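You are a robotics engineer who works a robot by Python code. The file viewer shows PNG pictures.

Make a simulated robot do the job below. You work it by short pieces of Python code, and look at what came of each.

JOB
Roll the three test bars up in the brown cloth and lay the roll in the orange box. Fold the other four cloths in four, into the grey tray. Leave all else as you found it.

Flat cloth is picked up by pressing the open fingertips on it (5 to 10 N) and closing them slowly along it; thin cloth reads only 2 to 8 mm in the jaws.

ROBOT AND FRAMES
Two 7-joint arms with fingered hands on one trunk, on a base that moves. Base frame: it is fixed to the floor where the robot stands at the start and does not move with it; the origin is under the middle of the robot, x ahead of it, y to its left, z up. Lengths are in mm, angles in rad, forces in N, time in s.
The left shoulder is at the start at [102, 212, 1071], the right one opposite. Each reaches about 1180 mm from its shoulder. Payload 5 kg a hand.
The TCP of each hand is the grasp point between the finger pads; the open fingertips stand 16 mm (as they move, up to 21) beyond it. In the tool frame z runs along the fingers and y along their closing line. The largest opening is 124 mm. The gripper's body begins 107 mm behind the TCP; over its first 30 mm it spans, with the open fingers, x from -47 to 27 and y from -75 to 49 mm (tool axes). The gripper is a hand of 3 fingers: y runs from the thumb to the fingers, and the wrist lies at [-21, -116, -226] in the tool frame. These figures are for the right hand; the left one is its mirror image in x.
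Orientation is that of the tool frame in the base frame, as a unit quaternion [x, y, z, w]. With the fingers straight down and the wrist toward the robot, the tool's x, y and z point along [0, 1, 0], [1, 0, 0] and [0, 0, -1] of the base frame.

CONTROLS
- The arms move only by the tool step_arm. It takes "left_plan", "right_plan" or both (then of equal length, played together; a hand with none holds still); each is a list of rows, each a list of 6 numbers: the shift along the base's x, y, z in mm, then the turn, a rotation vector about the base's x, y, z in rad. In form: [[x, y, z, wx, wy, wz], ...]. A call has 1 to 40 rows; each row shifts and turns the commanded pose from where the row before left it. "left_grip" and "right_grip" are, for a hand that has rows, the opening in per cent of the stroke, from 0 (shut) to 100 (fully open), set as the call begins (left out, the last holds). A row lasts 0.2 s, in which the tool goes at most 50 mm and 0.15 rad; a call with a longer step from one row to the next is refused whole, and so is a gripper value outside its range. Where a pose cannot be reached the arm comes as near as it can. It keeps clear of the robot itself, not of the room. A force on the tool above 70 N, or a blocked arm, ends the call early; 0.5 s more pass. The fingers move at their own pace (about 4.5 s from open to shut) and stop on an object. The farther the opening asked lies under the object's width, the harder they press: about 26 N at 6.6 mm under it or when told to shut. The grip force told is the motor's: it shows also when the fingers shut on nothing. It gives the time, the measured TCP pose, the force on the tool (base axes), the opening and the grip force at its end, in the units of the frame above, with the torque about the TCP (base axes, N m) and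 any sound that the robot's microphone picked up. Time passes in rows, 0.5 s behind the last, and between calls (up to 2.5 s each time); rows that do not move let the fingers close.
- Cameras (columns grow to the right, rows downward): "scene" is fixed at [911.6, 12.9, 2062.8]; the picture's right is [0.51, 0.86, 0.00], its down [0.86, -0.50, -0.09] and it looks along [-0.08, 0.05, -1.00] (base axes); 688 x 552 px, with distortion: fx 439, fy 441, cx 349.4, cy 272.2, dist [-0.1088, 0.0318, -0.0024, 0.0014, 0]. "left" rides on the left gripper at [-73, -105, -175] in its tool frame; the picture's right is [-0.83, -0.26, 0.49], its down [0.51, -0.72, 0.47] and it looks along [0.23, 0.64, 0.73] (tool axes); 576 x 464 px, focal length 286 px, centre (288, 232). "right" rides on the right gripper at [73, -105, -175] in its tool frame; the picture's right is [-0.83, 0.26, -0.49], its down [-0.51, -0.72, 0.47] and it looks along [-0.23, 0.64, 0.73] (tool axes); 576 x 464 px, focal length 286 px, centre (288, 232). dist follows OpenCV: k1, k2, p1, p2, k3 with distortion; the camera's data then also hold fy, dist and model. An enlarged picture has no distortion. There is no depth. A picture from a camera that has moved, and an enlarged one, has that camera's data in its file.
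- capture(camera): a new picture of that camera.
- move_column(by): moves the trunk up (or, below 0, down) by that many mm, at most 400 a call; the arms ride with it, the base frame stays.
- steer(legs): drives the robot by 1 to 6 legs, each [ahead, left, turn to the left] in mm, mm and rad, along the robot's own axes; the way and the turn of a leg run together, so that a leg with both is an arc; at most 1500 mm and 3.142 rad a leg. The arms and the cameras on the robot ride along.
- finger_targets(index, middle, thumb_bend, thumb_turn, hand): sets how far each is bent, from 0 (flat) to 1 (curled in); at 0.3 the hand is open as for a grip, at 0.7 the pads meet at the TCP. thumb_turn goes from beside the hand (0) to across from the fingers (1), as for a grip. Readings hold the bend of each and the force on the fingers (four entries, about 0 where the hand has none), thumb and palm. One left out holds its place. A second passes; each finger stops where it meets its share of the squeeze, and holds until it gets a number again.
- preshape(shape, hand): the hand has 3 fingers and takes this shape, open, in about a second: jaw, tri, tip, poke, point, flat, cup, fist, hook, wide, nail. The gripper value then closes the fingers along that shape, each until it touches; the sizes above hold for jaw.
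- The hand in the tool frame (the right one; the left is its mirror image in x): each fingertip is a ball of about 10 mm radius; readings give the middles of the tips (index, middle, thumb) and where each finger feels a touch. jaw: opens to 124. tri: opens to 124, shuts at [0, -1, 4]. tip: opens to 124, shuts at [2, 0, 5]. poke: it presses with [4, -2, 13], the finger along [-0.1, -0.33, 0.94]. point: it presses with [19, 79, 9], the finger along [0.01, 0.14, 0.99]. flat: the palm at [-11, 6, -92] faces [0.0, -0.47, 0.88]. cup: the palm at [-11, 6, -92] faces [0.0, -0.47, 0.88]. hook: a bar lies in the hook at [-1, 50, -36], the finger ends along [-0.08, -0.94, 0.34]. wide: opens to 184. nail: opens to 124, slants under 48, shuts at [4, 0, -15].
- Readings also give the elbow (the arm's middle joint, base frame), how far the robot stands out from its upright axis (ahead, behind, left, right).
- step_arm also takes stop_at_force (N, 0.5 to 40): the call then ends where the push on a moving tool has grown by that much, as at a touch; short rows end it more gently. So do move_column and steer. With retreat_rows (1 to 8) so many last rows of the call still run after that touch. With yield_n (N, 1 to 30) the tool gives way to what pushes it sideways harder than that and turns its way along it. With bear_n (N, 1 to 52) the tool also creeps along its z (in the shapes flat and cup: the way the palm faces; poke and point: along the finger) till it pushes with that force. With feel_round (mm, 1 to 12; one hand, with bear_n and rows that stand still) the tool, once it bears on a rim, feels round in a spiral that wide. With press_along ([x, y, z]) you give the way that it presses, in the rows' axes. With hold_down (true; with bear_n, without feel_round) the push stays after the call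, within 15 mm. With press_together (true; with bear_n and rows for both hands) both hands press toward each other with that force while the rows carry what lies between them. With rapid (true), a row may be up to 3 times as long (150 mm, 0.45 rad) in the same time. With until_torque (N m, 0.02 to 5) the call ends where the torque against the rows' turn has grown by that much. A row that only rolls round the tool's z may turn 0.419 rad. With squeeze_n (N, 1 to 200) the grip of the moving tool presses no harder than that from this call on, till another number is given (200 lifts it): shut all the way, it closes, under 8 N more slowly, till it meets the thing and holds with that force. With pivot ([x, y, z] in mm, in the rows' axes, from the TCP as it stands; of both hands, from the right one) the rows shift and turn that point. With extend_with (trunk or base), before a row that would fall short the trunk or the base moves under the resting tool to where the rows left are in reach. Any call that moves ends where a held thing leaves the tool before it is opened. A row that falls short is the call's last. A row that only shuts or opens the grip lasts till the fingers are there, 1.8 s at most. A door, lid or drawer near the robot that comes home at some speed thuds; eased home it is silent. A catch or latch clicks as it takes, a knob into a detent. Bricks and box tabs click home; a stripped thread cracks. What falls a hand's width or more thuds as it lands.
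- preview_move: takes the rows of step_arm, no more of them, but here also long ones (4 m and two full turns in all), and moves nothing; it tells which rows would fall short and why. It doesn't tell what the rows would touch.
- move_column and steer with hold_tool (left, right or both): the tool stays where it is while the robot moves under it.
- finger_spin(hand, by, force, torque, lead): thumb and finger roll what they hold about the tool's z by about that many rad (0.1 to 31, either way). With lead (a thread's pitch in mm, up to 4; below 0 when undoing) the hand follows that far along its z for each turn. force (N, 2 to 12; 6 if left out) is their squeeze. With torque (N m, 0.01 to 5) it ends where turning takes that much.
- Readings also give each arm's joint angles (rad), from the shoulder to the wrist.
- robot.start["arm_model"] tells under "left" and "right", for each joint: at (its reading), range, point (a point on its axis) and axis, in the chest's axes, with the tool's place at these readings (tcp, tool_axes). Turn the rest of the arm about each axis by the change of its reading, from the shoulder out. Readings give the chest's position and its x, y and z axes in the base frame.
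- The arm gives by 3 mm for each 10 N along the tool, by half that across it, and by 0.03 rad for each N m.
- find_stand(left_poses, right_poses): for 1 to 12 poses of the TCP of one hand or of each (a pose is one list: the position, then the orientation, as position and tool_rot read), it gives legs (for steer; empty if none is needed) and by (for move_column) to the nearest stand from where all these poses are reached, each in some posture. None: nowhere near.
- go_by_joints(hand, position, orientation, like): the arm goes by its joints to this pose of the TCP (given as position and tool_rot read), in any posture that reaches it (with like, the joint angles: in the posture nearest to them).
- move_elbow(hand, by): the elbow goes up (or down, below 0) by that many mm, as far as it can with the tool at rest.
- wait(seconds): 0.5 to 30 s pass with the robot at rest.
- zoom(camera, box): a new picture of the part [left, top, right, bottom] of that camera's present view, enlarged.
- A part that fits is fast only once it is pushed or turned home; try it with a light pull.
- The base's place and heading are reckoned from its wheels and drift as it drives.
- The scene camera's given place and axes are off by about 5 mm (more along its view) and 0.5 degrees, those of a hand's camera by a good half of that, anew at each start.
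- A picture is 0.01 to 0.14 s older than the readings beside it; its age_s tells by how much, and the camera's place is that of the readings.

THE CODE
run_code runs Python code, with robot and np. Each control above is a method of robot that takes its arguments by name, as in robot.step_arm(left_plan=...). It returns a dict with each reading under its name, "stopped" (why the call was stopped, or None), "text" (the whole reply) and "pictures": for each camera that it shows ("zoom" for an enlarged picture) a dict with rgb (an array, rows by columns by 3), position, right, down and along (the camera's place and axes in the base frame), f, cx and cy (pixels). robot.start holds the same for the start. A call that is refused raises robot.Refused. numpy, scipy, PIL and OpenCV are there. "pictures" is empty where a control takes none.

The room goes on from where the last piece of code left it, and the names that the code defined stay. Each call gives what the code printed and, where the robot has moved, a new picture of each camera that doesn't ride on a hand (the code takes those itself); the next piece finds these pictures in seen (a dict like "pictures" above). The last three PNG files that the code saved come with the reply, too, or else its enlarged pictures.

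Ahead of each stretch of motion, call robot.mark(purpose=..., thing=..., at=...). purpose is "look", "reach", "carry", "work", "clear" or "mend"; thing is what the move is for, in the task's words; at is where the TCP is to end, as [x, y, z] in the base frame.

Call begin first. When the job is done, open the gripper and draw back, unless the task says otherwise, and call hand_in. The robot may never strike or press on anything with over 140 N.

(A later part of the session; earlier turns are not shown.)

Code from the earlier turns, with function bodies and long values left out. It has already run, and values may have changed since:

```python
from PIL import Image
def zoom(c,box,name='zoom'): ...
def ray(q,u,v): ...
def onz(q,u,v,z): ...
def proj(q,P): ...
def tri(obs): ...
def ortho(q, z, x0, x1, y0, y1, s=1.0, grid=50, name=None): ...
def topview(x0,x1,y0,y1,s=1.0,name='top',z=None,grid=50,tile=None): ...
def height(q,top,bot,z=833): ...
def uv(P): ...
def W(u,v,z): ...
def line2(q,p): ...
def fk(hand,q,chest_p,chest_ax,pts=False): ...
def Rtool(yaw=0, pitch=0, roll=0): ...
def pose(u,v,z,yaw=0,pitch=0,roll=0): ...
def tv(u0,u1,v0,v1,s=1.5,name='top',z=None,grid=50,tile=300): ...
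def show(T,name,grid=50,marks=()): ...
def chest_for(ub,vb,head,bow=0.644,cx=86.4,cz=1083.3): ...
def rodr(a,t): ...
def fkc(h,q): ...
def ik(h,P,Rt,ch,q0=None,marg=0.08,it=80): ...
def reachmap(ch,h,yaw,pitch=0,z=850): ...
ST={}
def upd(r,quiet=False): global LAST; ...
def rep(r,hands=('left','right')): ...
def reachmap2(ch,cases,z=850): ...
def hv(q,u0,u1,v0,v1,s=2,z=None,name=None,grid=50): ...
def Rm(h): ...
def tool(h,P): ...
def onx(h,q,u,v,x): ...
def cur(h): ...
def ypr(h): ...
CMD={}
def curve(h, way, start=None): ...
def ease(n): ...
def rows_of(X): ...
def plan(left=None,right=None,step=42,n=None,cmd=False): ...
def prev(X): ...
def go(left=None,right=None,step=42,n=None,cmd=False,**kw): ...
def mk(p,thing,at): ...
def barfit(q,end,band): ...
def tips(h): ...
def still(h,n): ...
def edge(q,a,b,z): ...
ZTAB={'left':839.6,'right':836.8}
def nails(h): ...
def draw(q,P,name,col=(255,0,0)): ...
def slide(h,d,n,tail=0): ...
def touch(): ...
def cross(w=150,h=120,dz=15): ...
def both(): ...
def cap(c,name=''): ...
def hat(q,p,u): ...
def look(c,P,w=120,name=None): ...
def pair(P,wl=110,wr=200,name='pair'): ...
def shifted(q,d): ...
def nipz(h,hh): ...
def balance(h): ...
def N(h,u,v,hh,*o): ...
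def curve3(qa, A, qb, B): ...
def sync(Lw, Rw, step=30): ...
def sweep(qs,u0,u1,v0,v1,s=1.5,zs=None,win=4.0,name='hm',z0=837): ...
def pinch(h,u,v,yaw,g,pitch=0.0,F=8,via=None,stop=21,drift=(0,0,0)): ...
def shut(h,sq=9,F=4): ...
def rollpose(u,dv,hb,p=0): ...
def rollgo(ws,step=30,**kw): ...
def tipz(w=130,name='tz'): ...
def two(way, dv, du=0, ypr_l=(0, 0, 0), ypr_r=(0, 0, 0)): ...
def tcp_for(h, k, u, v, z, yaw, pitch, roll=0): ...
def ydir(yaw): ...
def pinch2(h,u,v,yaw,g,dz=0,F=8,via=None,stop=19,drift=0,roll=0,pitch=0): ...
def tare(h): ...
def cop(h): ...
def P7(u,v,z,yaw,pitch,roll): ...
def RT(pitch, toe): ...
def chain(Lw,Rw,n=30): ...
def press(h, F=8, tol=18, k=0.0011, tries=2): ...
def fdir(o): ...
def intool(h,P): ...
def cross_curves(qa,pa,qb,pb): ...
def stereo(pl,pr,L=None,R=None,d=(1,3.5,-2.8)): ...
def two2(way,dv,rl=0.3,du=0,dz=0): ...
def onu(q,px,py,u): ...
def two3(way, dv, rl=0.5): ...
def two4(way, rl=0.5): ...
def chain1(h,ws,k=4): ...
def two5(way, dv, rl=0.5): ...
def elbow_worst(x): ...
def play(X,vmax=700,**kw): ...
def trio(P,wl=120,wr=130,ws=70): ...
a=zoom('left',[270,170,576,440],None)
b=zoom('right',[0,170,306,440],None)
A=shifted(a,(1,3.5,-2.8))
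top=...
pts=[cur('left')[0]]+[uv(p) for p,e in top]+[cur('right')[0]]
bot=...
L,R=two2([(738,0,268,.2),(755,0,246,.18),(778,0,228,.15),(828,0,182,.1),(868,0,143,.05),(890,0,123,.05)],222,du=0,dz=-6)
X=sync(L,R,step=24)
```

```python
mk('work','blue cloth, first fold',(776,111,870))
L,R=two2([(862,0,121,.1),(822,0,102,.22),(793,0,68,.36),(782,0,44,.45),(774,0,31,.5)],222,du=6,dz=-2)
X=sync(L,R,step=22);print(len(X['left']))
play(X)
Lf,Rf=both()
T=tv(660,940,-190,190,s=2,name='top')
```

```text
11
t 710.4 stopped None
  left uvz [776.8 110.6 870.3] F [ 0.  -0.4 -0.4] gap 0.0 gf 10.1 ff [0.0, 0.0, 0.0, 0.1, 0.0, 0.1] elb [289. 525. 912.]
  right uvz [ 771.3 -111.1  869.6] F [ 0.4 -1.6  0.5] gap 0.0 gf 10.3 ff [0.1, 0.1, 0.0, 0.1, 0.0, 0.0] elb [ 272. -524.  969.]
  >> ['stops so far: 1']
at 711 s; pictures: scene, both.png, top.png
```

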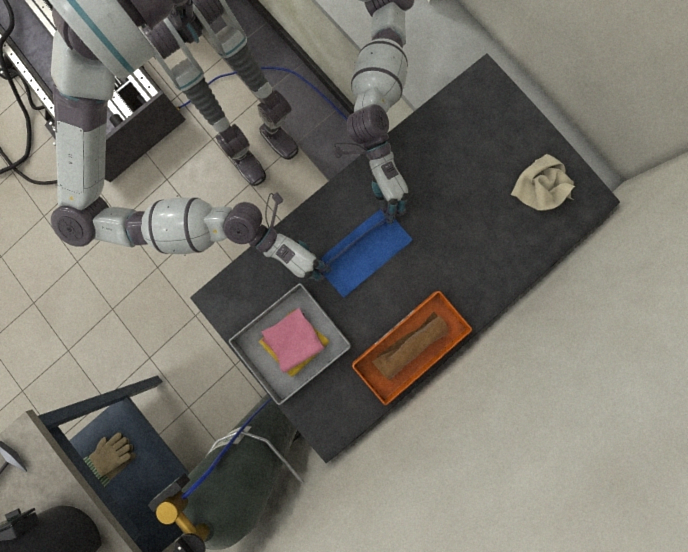

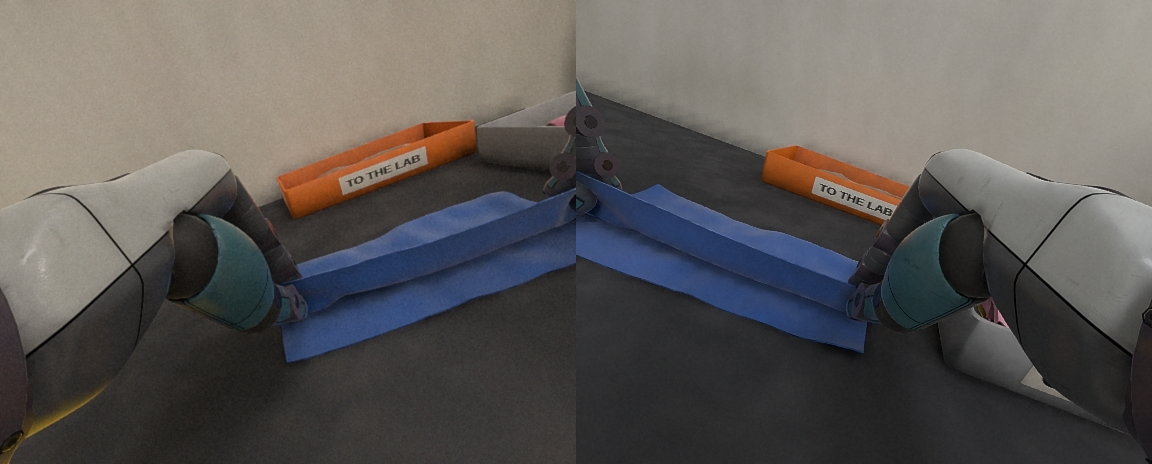

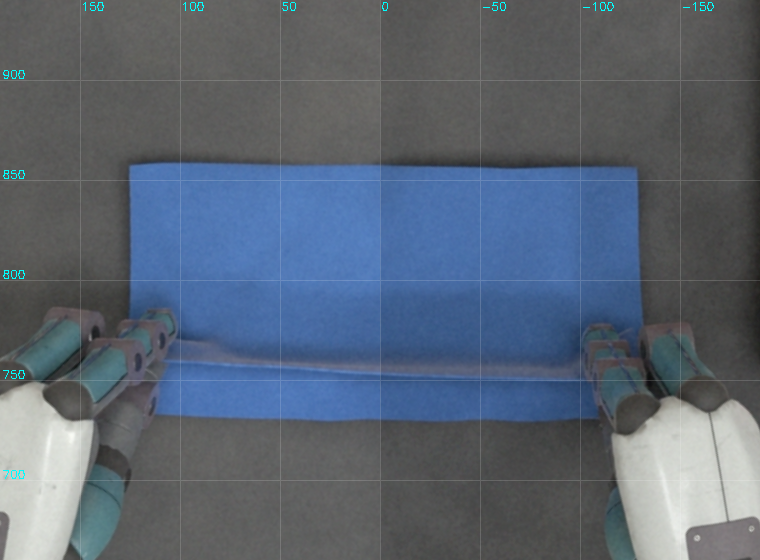

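```python
mk('clear','blue cloth',(722,145,890))
play({'left':still('left',4),'right':still('right',4)},lg=20,rg=20,quiet=True)
L=[(748,119,ZTAB['left']+32,0,.5,-.3),(724,140,ZTAB['left']+50,0,.5,-.3)]
R=[(743,-119,ZTAB['right']+32,0,.5,.3),(720,-140,ZTAB['right']+50,0,.5,.3)]
play(sync(L,R,step=18))
Lf,Rf=both()
T=tv(660,940,-190,190,s=2,name='top')
```

```text
>> ['stops so far: 1']
t 713.9 stopped None
  left uvz [723.5 140.3 889.8] F [ 0.4 -0.4 -0.6] gap 19.4 gf 0.0 ff [0.1, 0.0, 0.0, 0.0, 0.1, 0.0] elb [249. 566. 931.]
  right uvz [ 720.9 -139.8  886.9] F [ 0.4 -1.5  0.6] gap 21.1 gf 0.1 ff [0.1, 0.0, 0.0, 0.0, 0.0, 0.1] elb [ 227. -561.  996.]
  >> ['stops so far: 1']
at 714 s; pictures: scene, both.png, top.png
```

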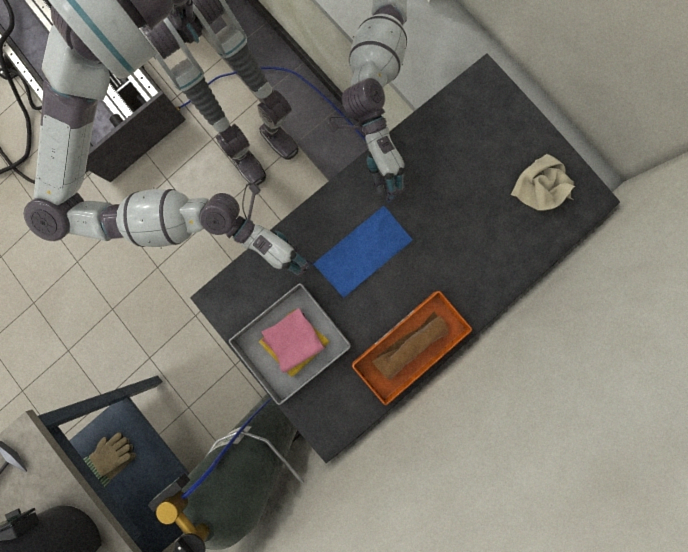

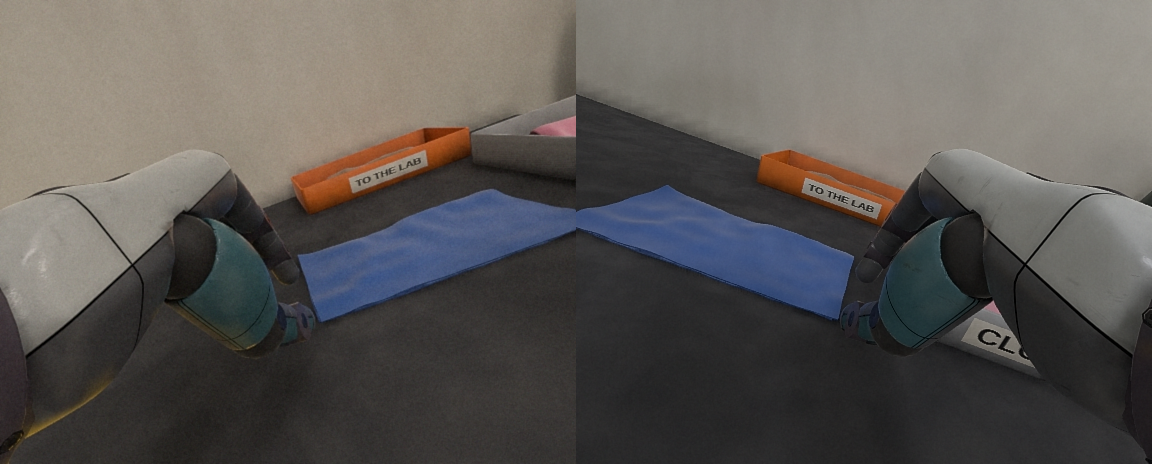

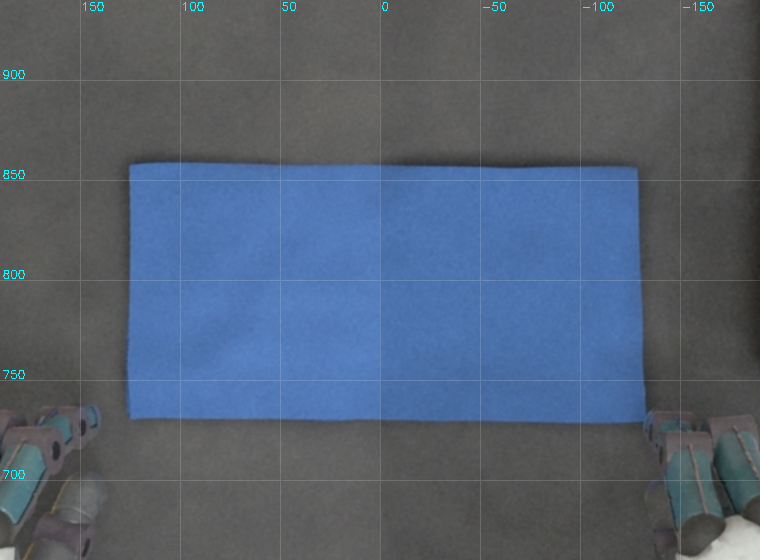

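```python
mk('reach','blue cloth strip',(800,0,858))
X=plan(left=[(690,175,925,0,0.55,-0.35),(665,190,945,0,0.6,-0.4)],
       right=[(745,-110,905,0.5,0.35,0.2),(790,-25,895,1.3,0.08,0.04),(800,0,876,1.55,0,0),(800,0,ZTAB['right']+24,1.55,0,0)],step=42)
print(len(X['right']))
play(X,rg=96)
tare('right');y=press('right',F=4.5,tol=35,k=0.0002);print(y,ST['right_finger forces'],ST['right_finger_gap'],ST['right_fingertips'])
Lf,Rf=both()
```

```text
17
t 717.6 stopped None
  left uvz [665.7 189.3 945. ] F [ 0.5 -0.4 -0.3] gap 19.4 gf 0.1 ff [0.1, 0.0, 0.1, 0.1, 0.0, 0.0] elb [175. 633. 987.]
  right uvz [799.6   0.2 861.1] F [-0.1 -0.9  0.5] gap 96.9 gf 0.1 ff [0.0, 0.0, 0.1, 0.1, 0.1, 0.1] elb [ 499. -423. 1111.]
  >> ['stops so far: 1']
  >> ['stops so far: 1']
   right Ftool [-0.2 -0.3  0.1] centre x,y None z 857.4
  >> ['stops so far: 1']
   right Ftool [-0.5 -0.1  0. ] centre x,y None z 854.0
  >> ['stops so far: 1']
   right Ftool [-0.   0.  -4.3] centre x,y (np.float64(3.9), np.float64(-39.5)) z 852.7
-39.47232678380511 [0.0, 0.0, 0.0, 0.0, 0.0, 0.1] 96.9 [[0.0, 56.6, 5.3], [-13.0, -4.4, -57.1], [-0.1, -58.7, 4.0]]
at 720 s; pictures: scene, both.png
```

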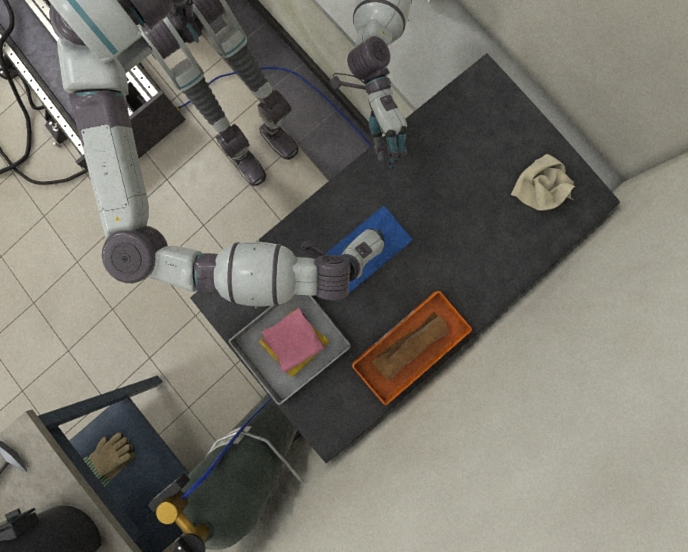

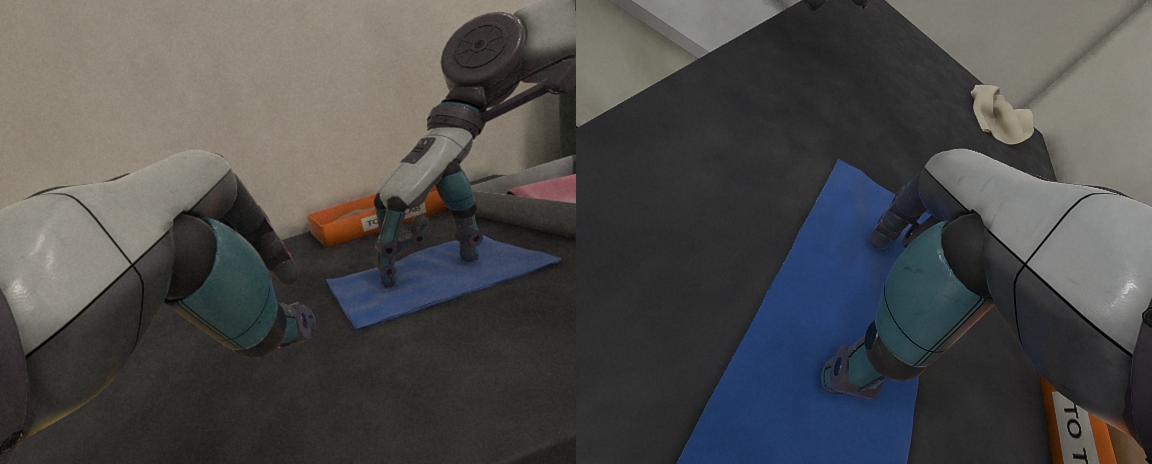

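```python
mk('work','blue cloth strip',(684,28,853))
z=CMD['right'][2];p=CMD['right'][4]-0.007
X=plan(right=[(792,3,z,1.3,p,0),(765,12,z,0.7,p,0),(730,21,z,0.15,p,0),(692,28,z,0,p,0)],step=30,cmd=True)
print(len(X['right']))
play(X,bear_n=5,press_along=[0,0,-1],rg=100)
cop('right');print(ST['right_fingertips'])
Lf,Rf=both()
T=tv(520,860,-140,200,s=2,name='top')
```

```text
20
t 724.3 stopped None
  right uvz [692.1  27.3 852.9] F [ 2.2 -1.2  7. ] gap 92.9 gf 0.4 ff [0.0, 0.0, 0.0, 0.0, 0.0, 0.0] elb [ 458. -419. 1027.]
  >> ['stops so far: 1']
   right Ftool [-0.3  2.3 -6.5] centre x,y (np.float64(10.2), np.float64(-58.6)) z 852.9
[[0.0, 56.6, 5.3], [-13.0, -4.7, -59.2], [0.8, -56.6, 3.7]]
at 724 s; pictures: scene, both.png, top.png
```

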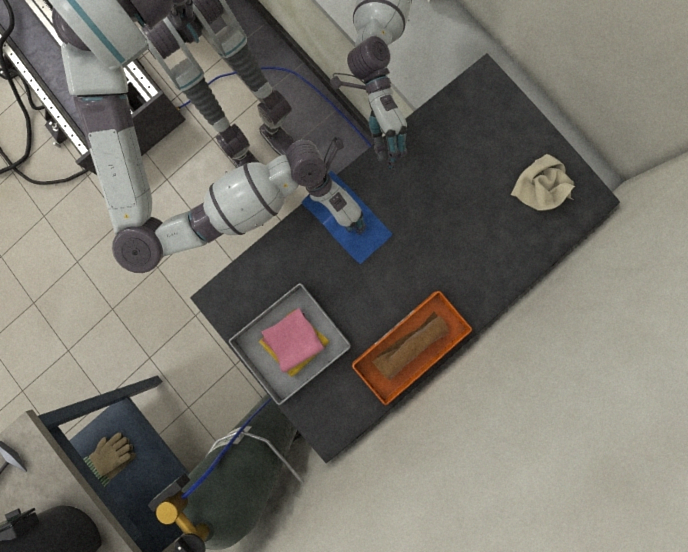

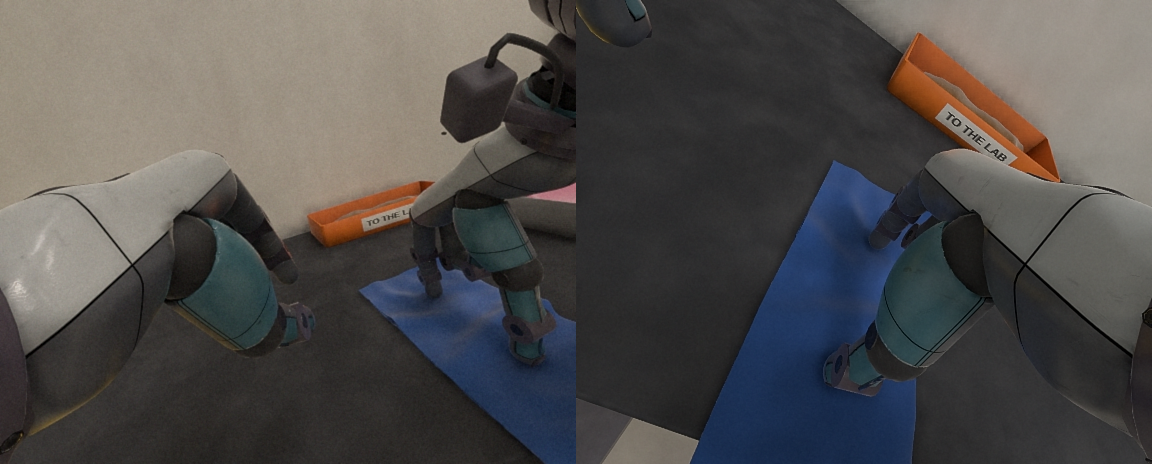

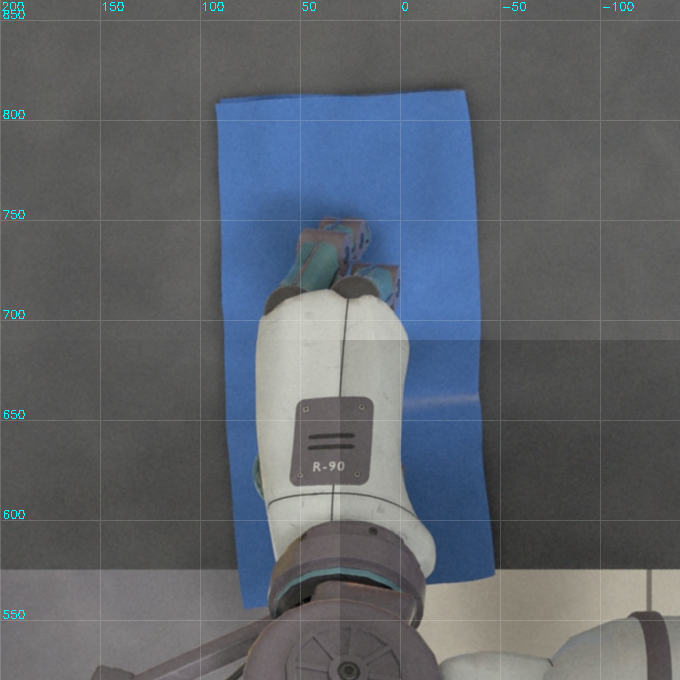

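```python
CMD['right'][2]=cur('right')[0][2]-1.6
play({'right':slide('right',[-10,0,0,-0.05,-0.012,0],5,1)},bear_n=5,press_along=[0,0,-1],rg=104)
cop('right');print(ST['right_fingertips'])
Lf,Rf=both()
T=tv(520,860,-140,200,s=2,name='top')
```

```text
t 726.1 stopped None
  right uvz [681.9  28.5 853.8] F [ 1.4 -0.9  8.5] gap 101.5 gf 3.0 ff [0.0, 0.0, 0.0, 0.0, 0.0, 0.0] elb [ 457. -413. 1021.]
  >> ['stops so far: 1']
   right Ftool [ 0.   1.4 -8. ] centre x,y (np.float64(8.9), np.float64(4.7)) z 853.8
[[0.4, 56.5, 5.9], [-13.5, -4.7, -63.4], [-0.2, -55.1, 4.6]]
at 727 s; pictures: scene, both.png, top.png
```

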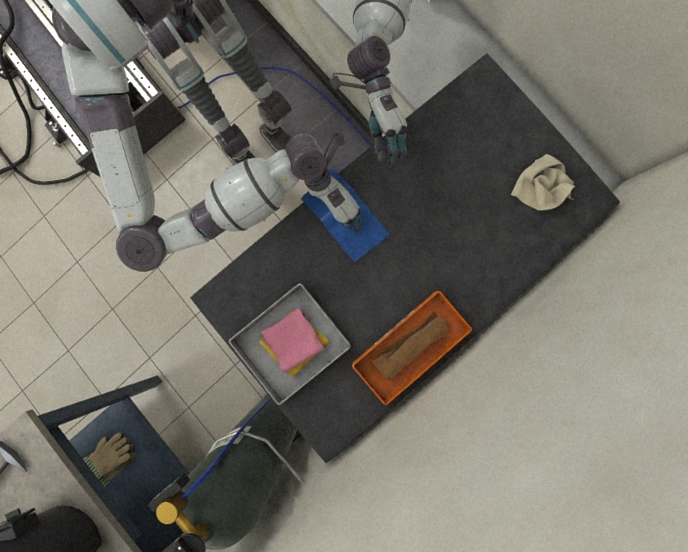

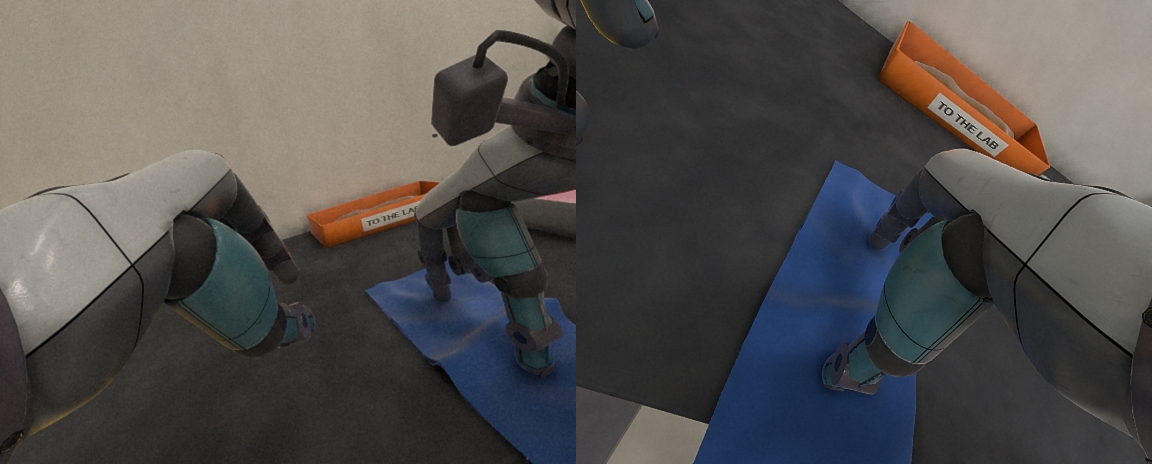

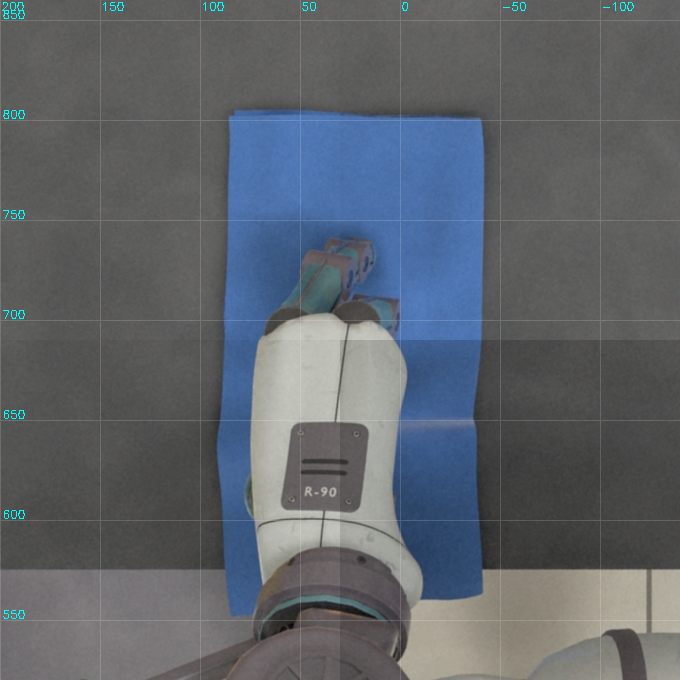

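```python
CMD['right'][2]=cur('right')[0][2]-0.5
play({'right':slide('right',[-6,1,0,-0.04,0.004,0],5,1)},bear_n=3,press_along=[0,0,-1],rg=113)
cop('right');print(ST['right_fingertips'])
Lf,Rf=both()
T=tv(520,860,-140,200,s=2,name='top')
```

```text
t 728.3 stopped None
  right uvz [675.4  28.6 852.2] F [ 0.7 -1.1  3.3] gap 108.8 gf 0.0 ff [0.0, 0.0, 0.0, 0.0, 0.1, 0.1] elb [ 456. -410. 1016.]
  >> ['stops so far: 1']
   right Ftool [-0.2  0.8 -2.8] centre x,y (np.float64(14.6), np.float64(-42.6)) z 852.2
[[-0.3, 65.0, 4.1], [-12.2, -4.1, -57.9], [0.0, -67.6, 3.1]]
at 729 s; pictures: scene, both.png, top.png
```

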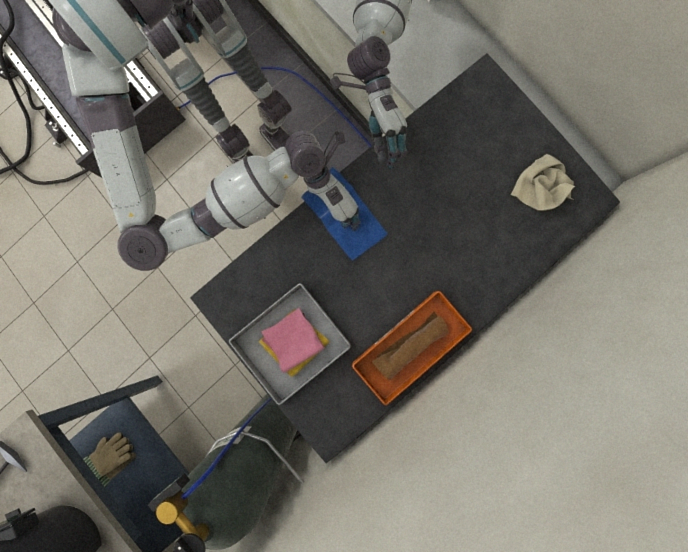

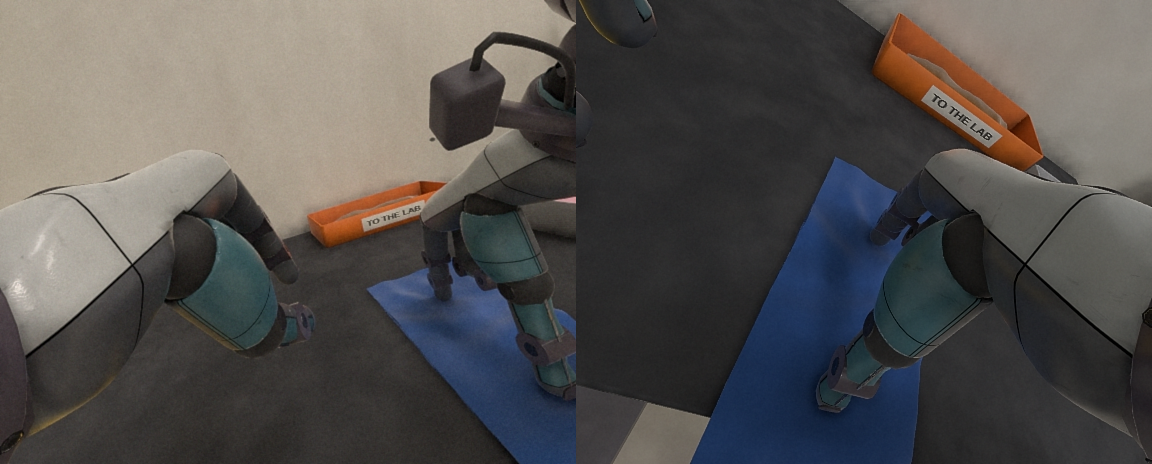

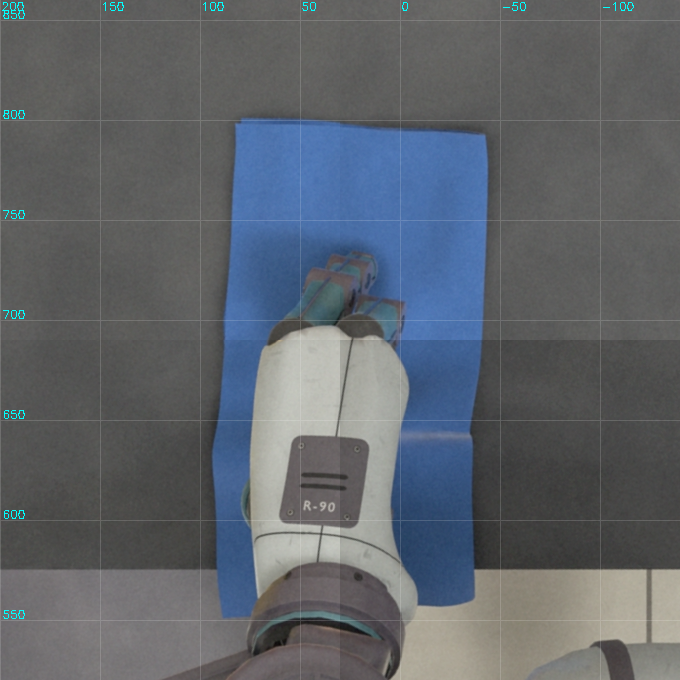

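```python
CMD['right'][2]=cur('right')[0][2]-0.8
play({'right':slide('right',[-8,1,0,-0.02,0.003,0],4,1)},bear_n=5,press_along=[0,0,-1])
cop('right');print(ST['right_fingertips'])
Lf,Rf=both()
T=tv(520,860,-140,200,s=2,name='top')
```

```text
t 730.8 stopped None
  right uvz [668.2  29.7 853.9] F [ 1.6 -0.6  5.7] gap 112.1 gf 0.0 ff [0.1, 0.0, 0.0, 0.0, 0.1, 0.0] elb [ 455. -408. 1013.]
  >> ['stops so far: 1']
   right Ftool [ 0.5  1.6 -5.2] centre x,y (np.float64(9.6), np.float64(28.4)) z 853.9
[[0.3, 57.6, 6.7], [-12.2, -4.1, -57.9], [-0.5, -67.5, 3.6]]
at 731 s; pictures: scene, both.png, top.png
```

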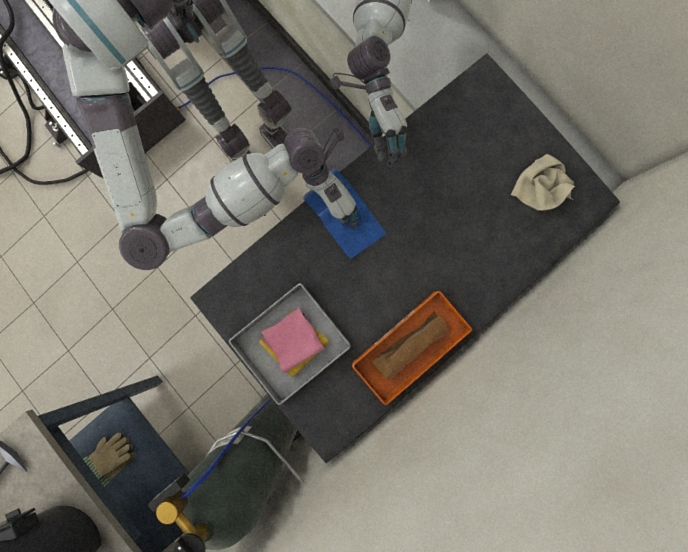

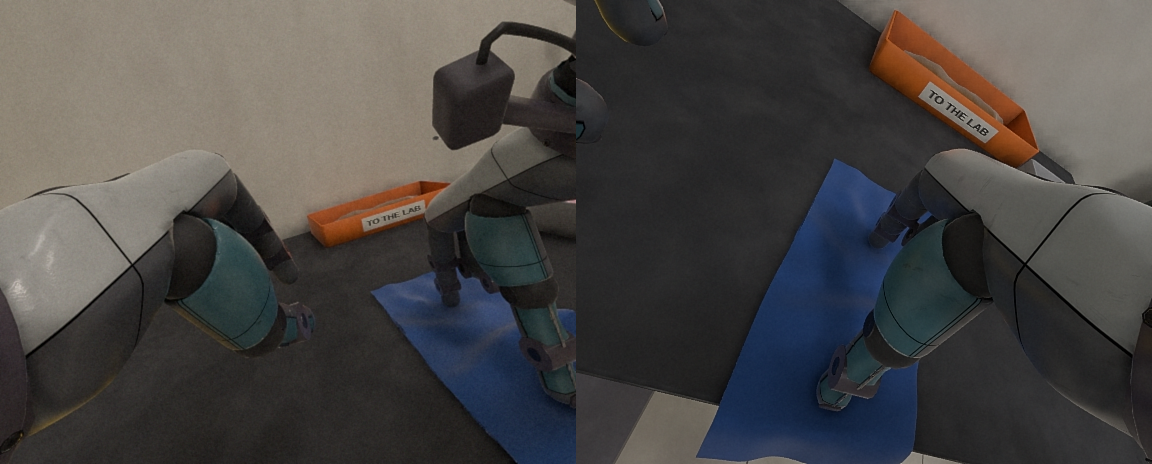

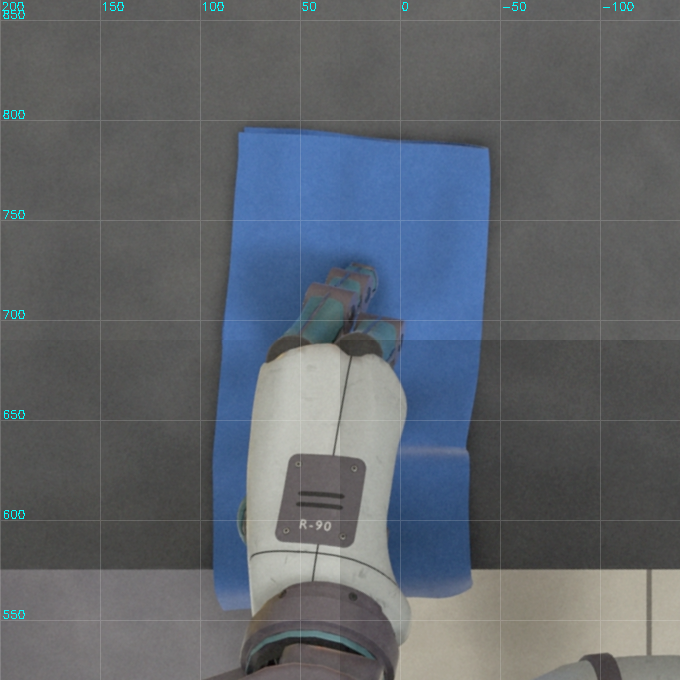

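```python
mk('reach','blue cloth end corners',(577,-20,836))
r=go(right=[(666,29,878,-0.08,0.03,0.02)],step=14,allow=True,quiet=True)
X=plan(left=[(590,160,925,0,0.9,-0.45),(525,105,880,0,1.15,-0.5),(515,84,853,0,1.2,-0.5)],
       right=[(640,15,900,0,0.3,0.18),(565,-12,895,0,0.85,0.42),(520,-21,868,0,1.15,0.5),(515,-21,850,0,1.2,0.5)],step=42)
print(len(X['left']),elbow_worst(X['left']).round())
play(X,lg=48,rg=48)
print(ST['left_joint angles'],ST['right_joint angles'])
Lf,Rf=both()
T=tv(520,860,-140,200,s=2,name='top')
```

```text
>> ['stops so far: 1']
13 [686. 687. 687. 686. 683. 679. 674. 666. 656. 645. 631. 620. 616.]
t 734.9 stopped None
  left uvz [515.2  84.4 853.1] F [ 0.4 -0.5 -0.5] gap 43.5 gf 0.1 ff [0.0, 0.0, 0.0, 0.1, 0.0, 0.0] elb [-141.  251.  859.]
  right uvz [514.7 -20.  850.6] F [ 1.1 -1.6  1. ] gap 47.8 gf 0.1 ff [0.0, 0.0, 0.0, 0.1, 0.0, 0.1] elb [ 218. -550.  978.]
  >> ['stops so far: 1']
[-0.206, 0.017, -0.096, 2.192, -0.794, 0.459, 0.988] [0.771, 0.963, -1.515, 2.182, -1.698, -1.157, 2.279]
at 735 s; pictures: scene, both.png, top.png
```

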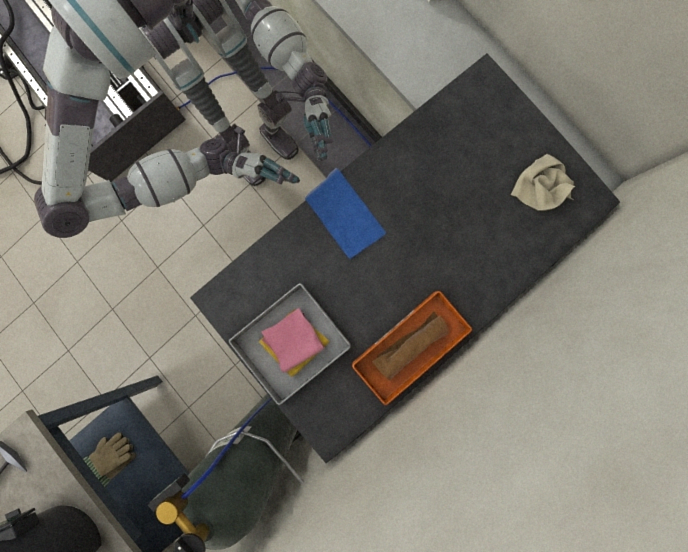

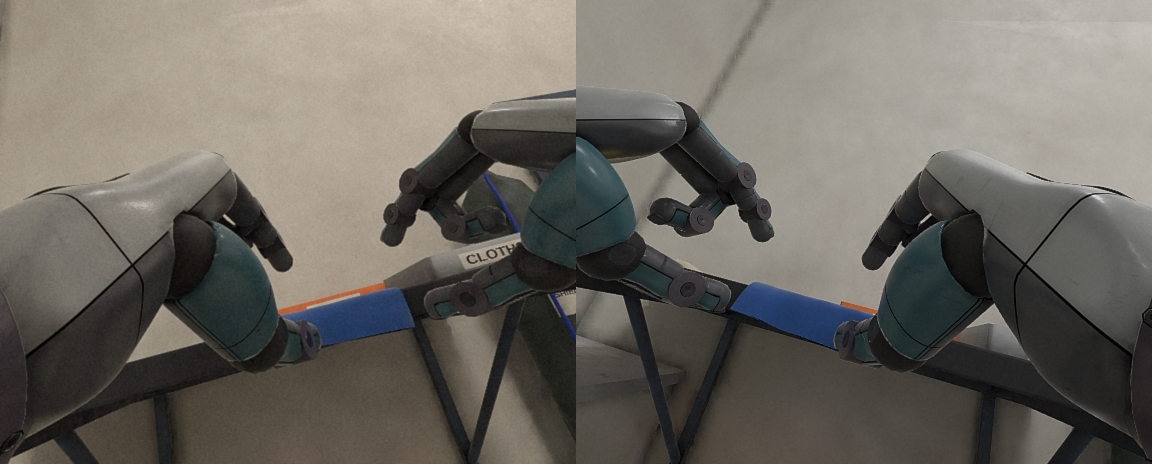

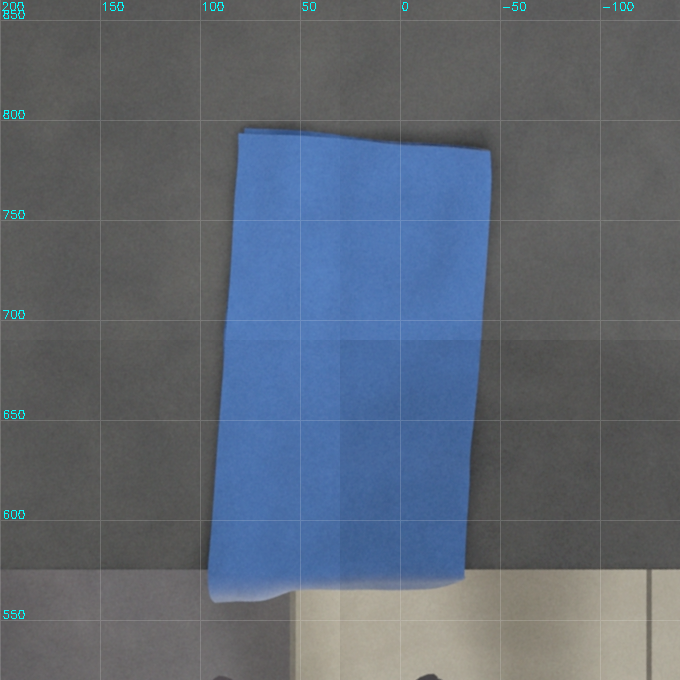

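```python
a=look('left',W(572,-5,820),130);b=look('right',W(572,62,820),130)
Image.fromarray(np.hstack([a['rgb'],b['rgb']])).save('pair.png')
cs=zoom('scene',[295,160,355,215],'s');cs=shifted(cs,(5,2,0))
print(uv(a['position']),uv(b['position']))
```

```text
[301.123 104.282 824.   ] [300.818 -40.539 820.5  ]
at 735 s; pictures: pair.png, s.png
```

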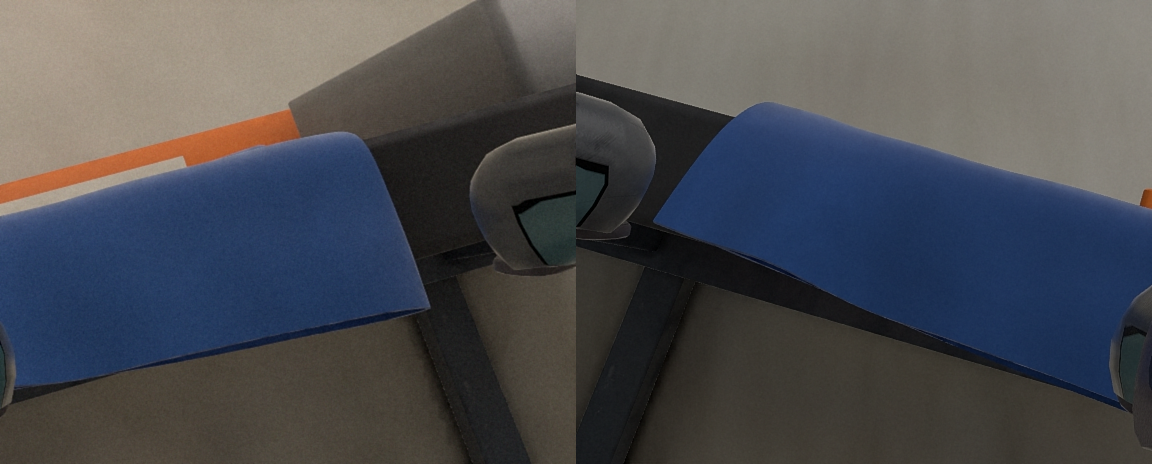

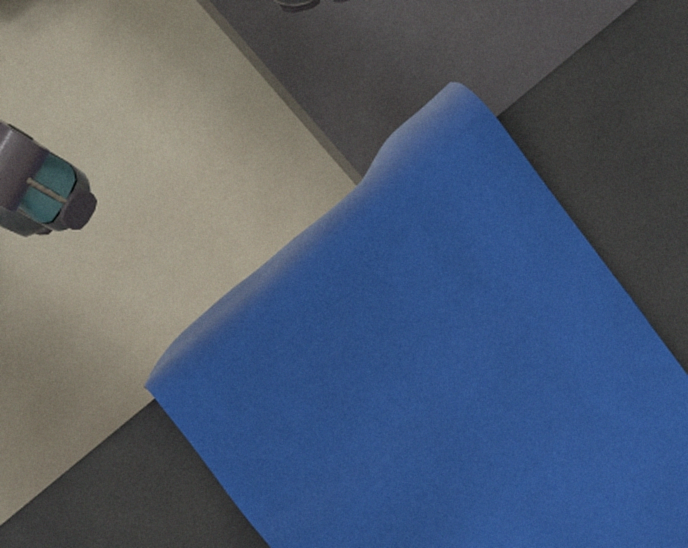

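```python
print('left corner',uv(tri([(b,78,222),(cs,455,83)])[0]))
for u in (565,575,585): print('right corner',u,uv(onu(a,429,308,u)).round(1),' mid',uv(onu(a,200,358,u)).round(1),' r-cam',[uv(onu(b,*p,u)).round() for p in [(200,268),(330,328),(540,403)]])
print('table top/bottom L',uv(onu(a,400,133,581)).round(1),uv(onu(a,440,253,581)).round(1),' R',uv(onu(b,100,102,581)).round(1),uv(onu(b,70,226,581)).round(1),uv(onu(b,130,282,581)).round(1))
def pv(X):
    return robot.preview_move(**{h+'_plan':rows_of(x) for h,x in X.items()})['text']
L,R=two2([(570,32,0,1.2),(595,32,45,1.08),(680,20,135,.78),(760,0,245,.5),(790,-100,312,.35),(802,-280,316,.25)],100,rl=0.5)
X=sync(L,R,step=45);print(len(X['left']),pv(X))
```

```text
left corner [557.214 100.662 812.215]
right corner 565 [ 552.2 -122.1  799.7]  mid [560.7 -73.7 802.7]  r-cam [array([569., -23., 810.]), array([564., -53., 806.]), array([556., -98., 803.])]
right corner 575 [ 561.2 -128.6  798.8]  mid [570.  -78.4 801.9]  r-cam [array([580., -21., 809.]), array([575., -52., 805.]), array([567., -98., 803.])]
right corner 585 [ 570.2 -135.2  797.9]  mid [579.4 -83.1 801.1]  r-cam [array([591., -18., 809.]), array([585., -50., 805.]), array([577., -98., 802.])]
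table top/bottom L [ 565.1 -141.1  834.8] [ 565.4 -139.4  808.3]  R [592.9  17.1 837.2] [592.   12.4 810. ] [588.9  -5.5 802.4]
18 every row is in reach
left fingertips at the last pose, as now bent (base frame): [[863.0, -85.0, 1159.0], [809.0, -53.0, 1197.0], [797.0, -96.0, 1143.0]]
right fingertips at the last pose, as now bent (base frame): [[880.0, -178.0, 1156.0], [840.0, -227.0, 1193.0], [815.0, -191.0, 1140.0]]
at 735 s; pictures: scene
```

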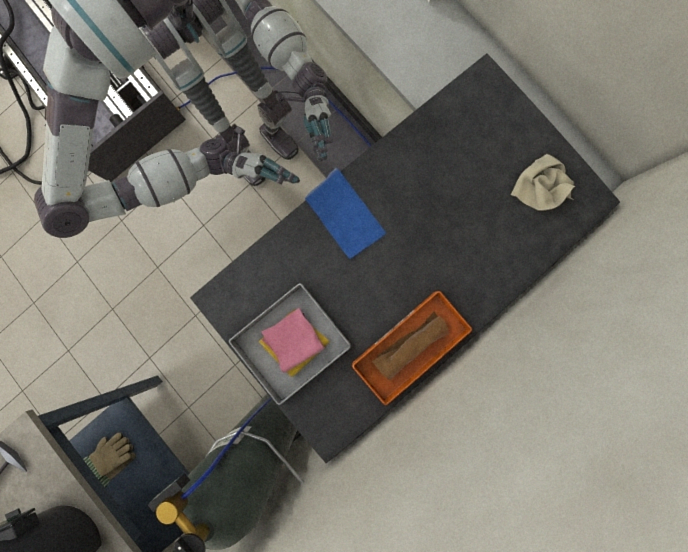

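```python
print(onu(a,429,308,575),onu(b,78,222,560))
mk('reach','blue cloth end corners',(562,-17,840))
def tcp_of(T,h):  # thumb centre (u,z in the right frame) -> TCP at opening 60
    s=1 if h=='left' else -1
    return (T[0]+12,86 if h=='left' else -17,T[1]+38+(3 if h=='left' else 0),0,1.2,-0.5*s)
X=sync([tcp_of(T,'left') for T in [(530,794),(555,789),(582,790)]],[tcp_of(T,'right') for T in [(530,790),(555,785),(586,785)]],step=16)
play(X,lg=60,rg=60)
print(ST['left_fingertips'],ST['right_fingertips'])
a=look('left',W(572,-5,820),150);b=look('right',W(572,75,820),150)
Image.fromarray(np.hstack([a['rgb'],b['rgb']])).save('pair.png')
cs=zoom('scene',[295,160,355,215],'s')
```

```text
[575.  -29.8 798.8] [560.  101.4 811.9]
t 737.6 stopped None
  left uvz [593.9  85.8 830.9] F [ 0.5 -0.2 -0.4] gap 55.6 gf 0.1 ff [0.0, 0.1, 0.0, 0.0, 0.0, 0.0] elb [-59. 276. 819.]
  right uvz [593.9 -17.2 823.5] F [-12.2  -1.3   2.5] gap 59.9 gf 0.0 ff [0.0, 12.2, 0.0, 0.0, 0.1, 0.1] elb [ 252. -528.  964.]
  >> ['stops so far: 1']
[[-0.3, 38.8, 5.4], [13.2, -4.2, -56.6], [1.1, -40.5, 3.9]] [[-0.6, 40.2, 5.0], [-12.8, -4.9, -58.0], [-0.2, -40.6, 3.5]]
at 738 s; pictures: scene, pair.png, s.png
```

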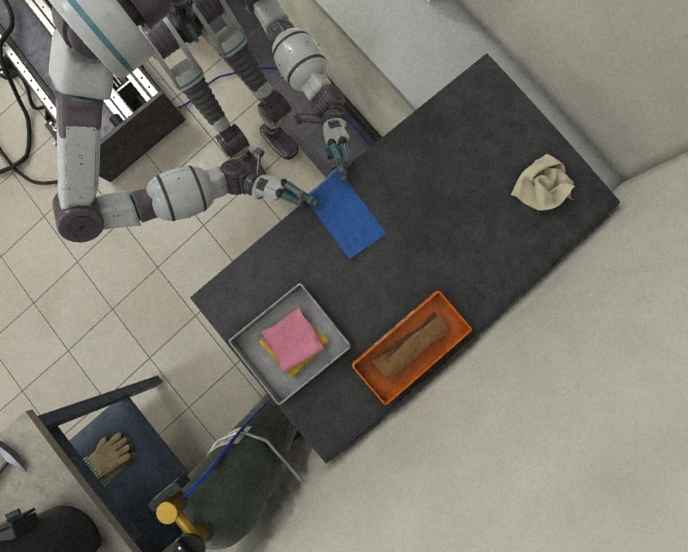

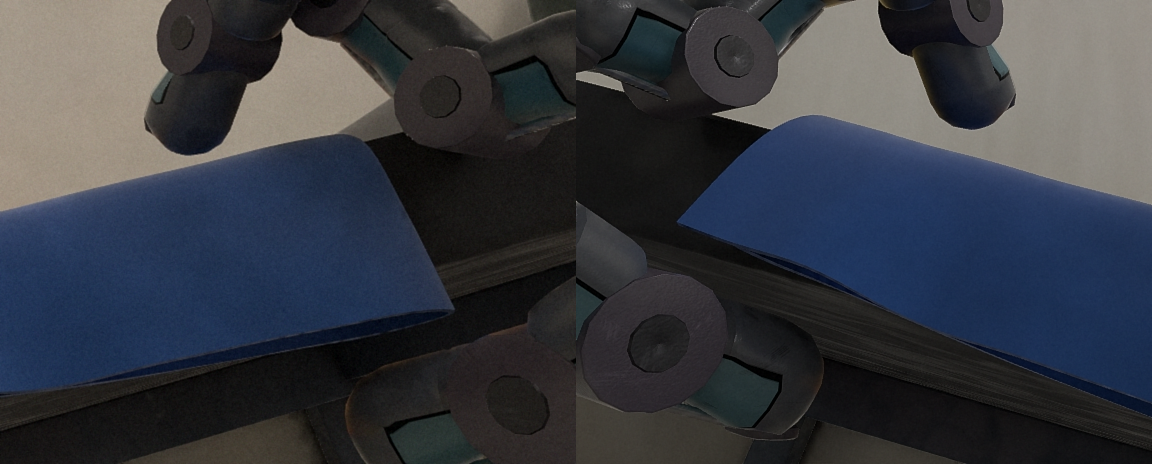

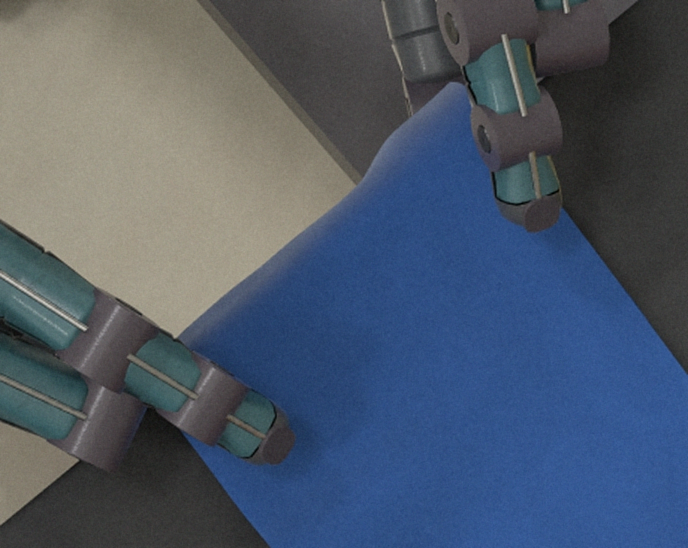

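```python
X=sync([tcp_of(T,'left') for T in [(578,795),(573,799),(566,806),(562,816)]],[tcp_of(T,'right') for T in [(579,793),(575,797),(567,805),(563,816)]],step=7)
print(len(X['left']))
play(X)
a=look('left',W(572,-5,825),150);b=look('right',W(572,75,825),150)
Image.fromarray(np.hstack([a['rgb'],b['rgb']])).save('pair.png')
cs=zoom('scene',[295,160,355,215],'s')
```

```text
9
t 740.2 stopped None
  left uvz [573.9  86.1 856.3] F [ 0.4 -0.1 -0.4] gap 55.6 gf 0.0 ff [0.0, 0.0, 0.1, 0.0, 0.0, 0.1] elb [-79. 289. 828.]
  right uvz [579.6 -17.2 852. ] F [ 0.8 -1.8  0.9] gap 60.2 gf 0.0 ff [0.0, 0.0, 0.0, 0.0, 0.0, 0.1] elb [ 247. -540.  978.]
  >> ['stops so far: 1']
at 740 s; pictures: scene, pair.png, s.png
```

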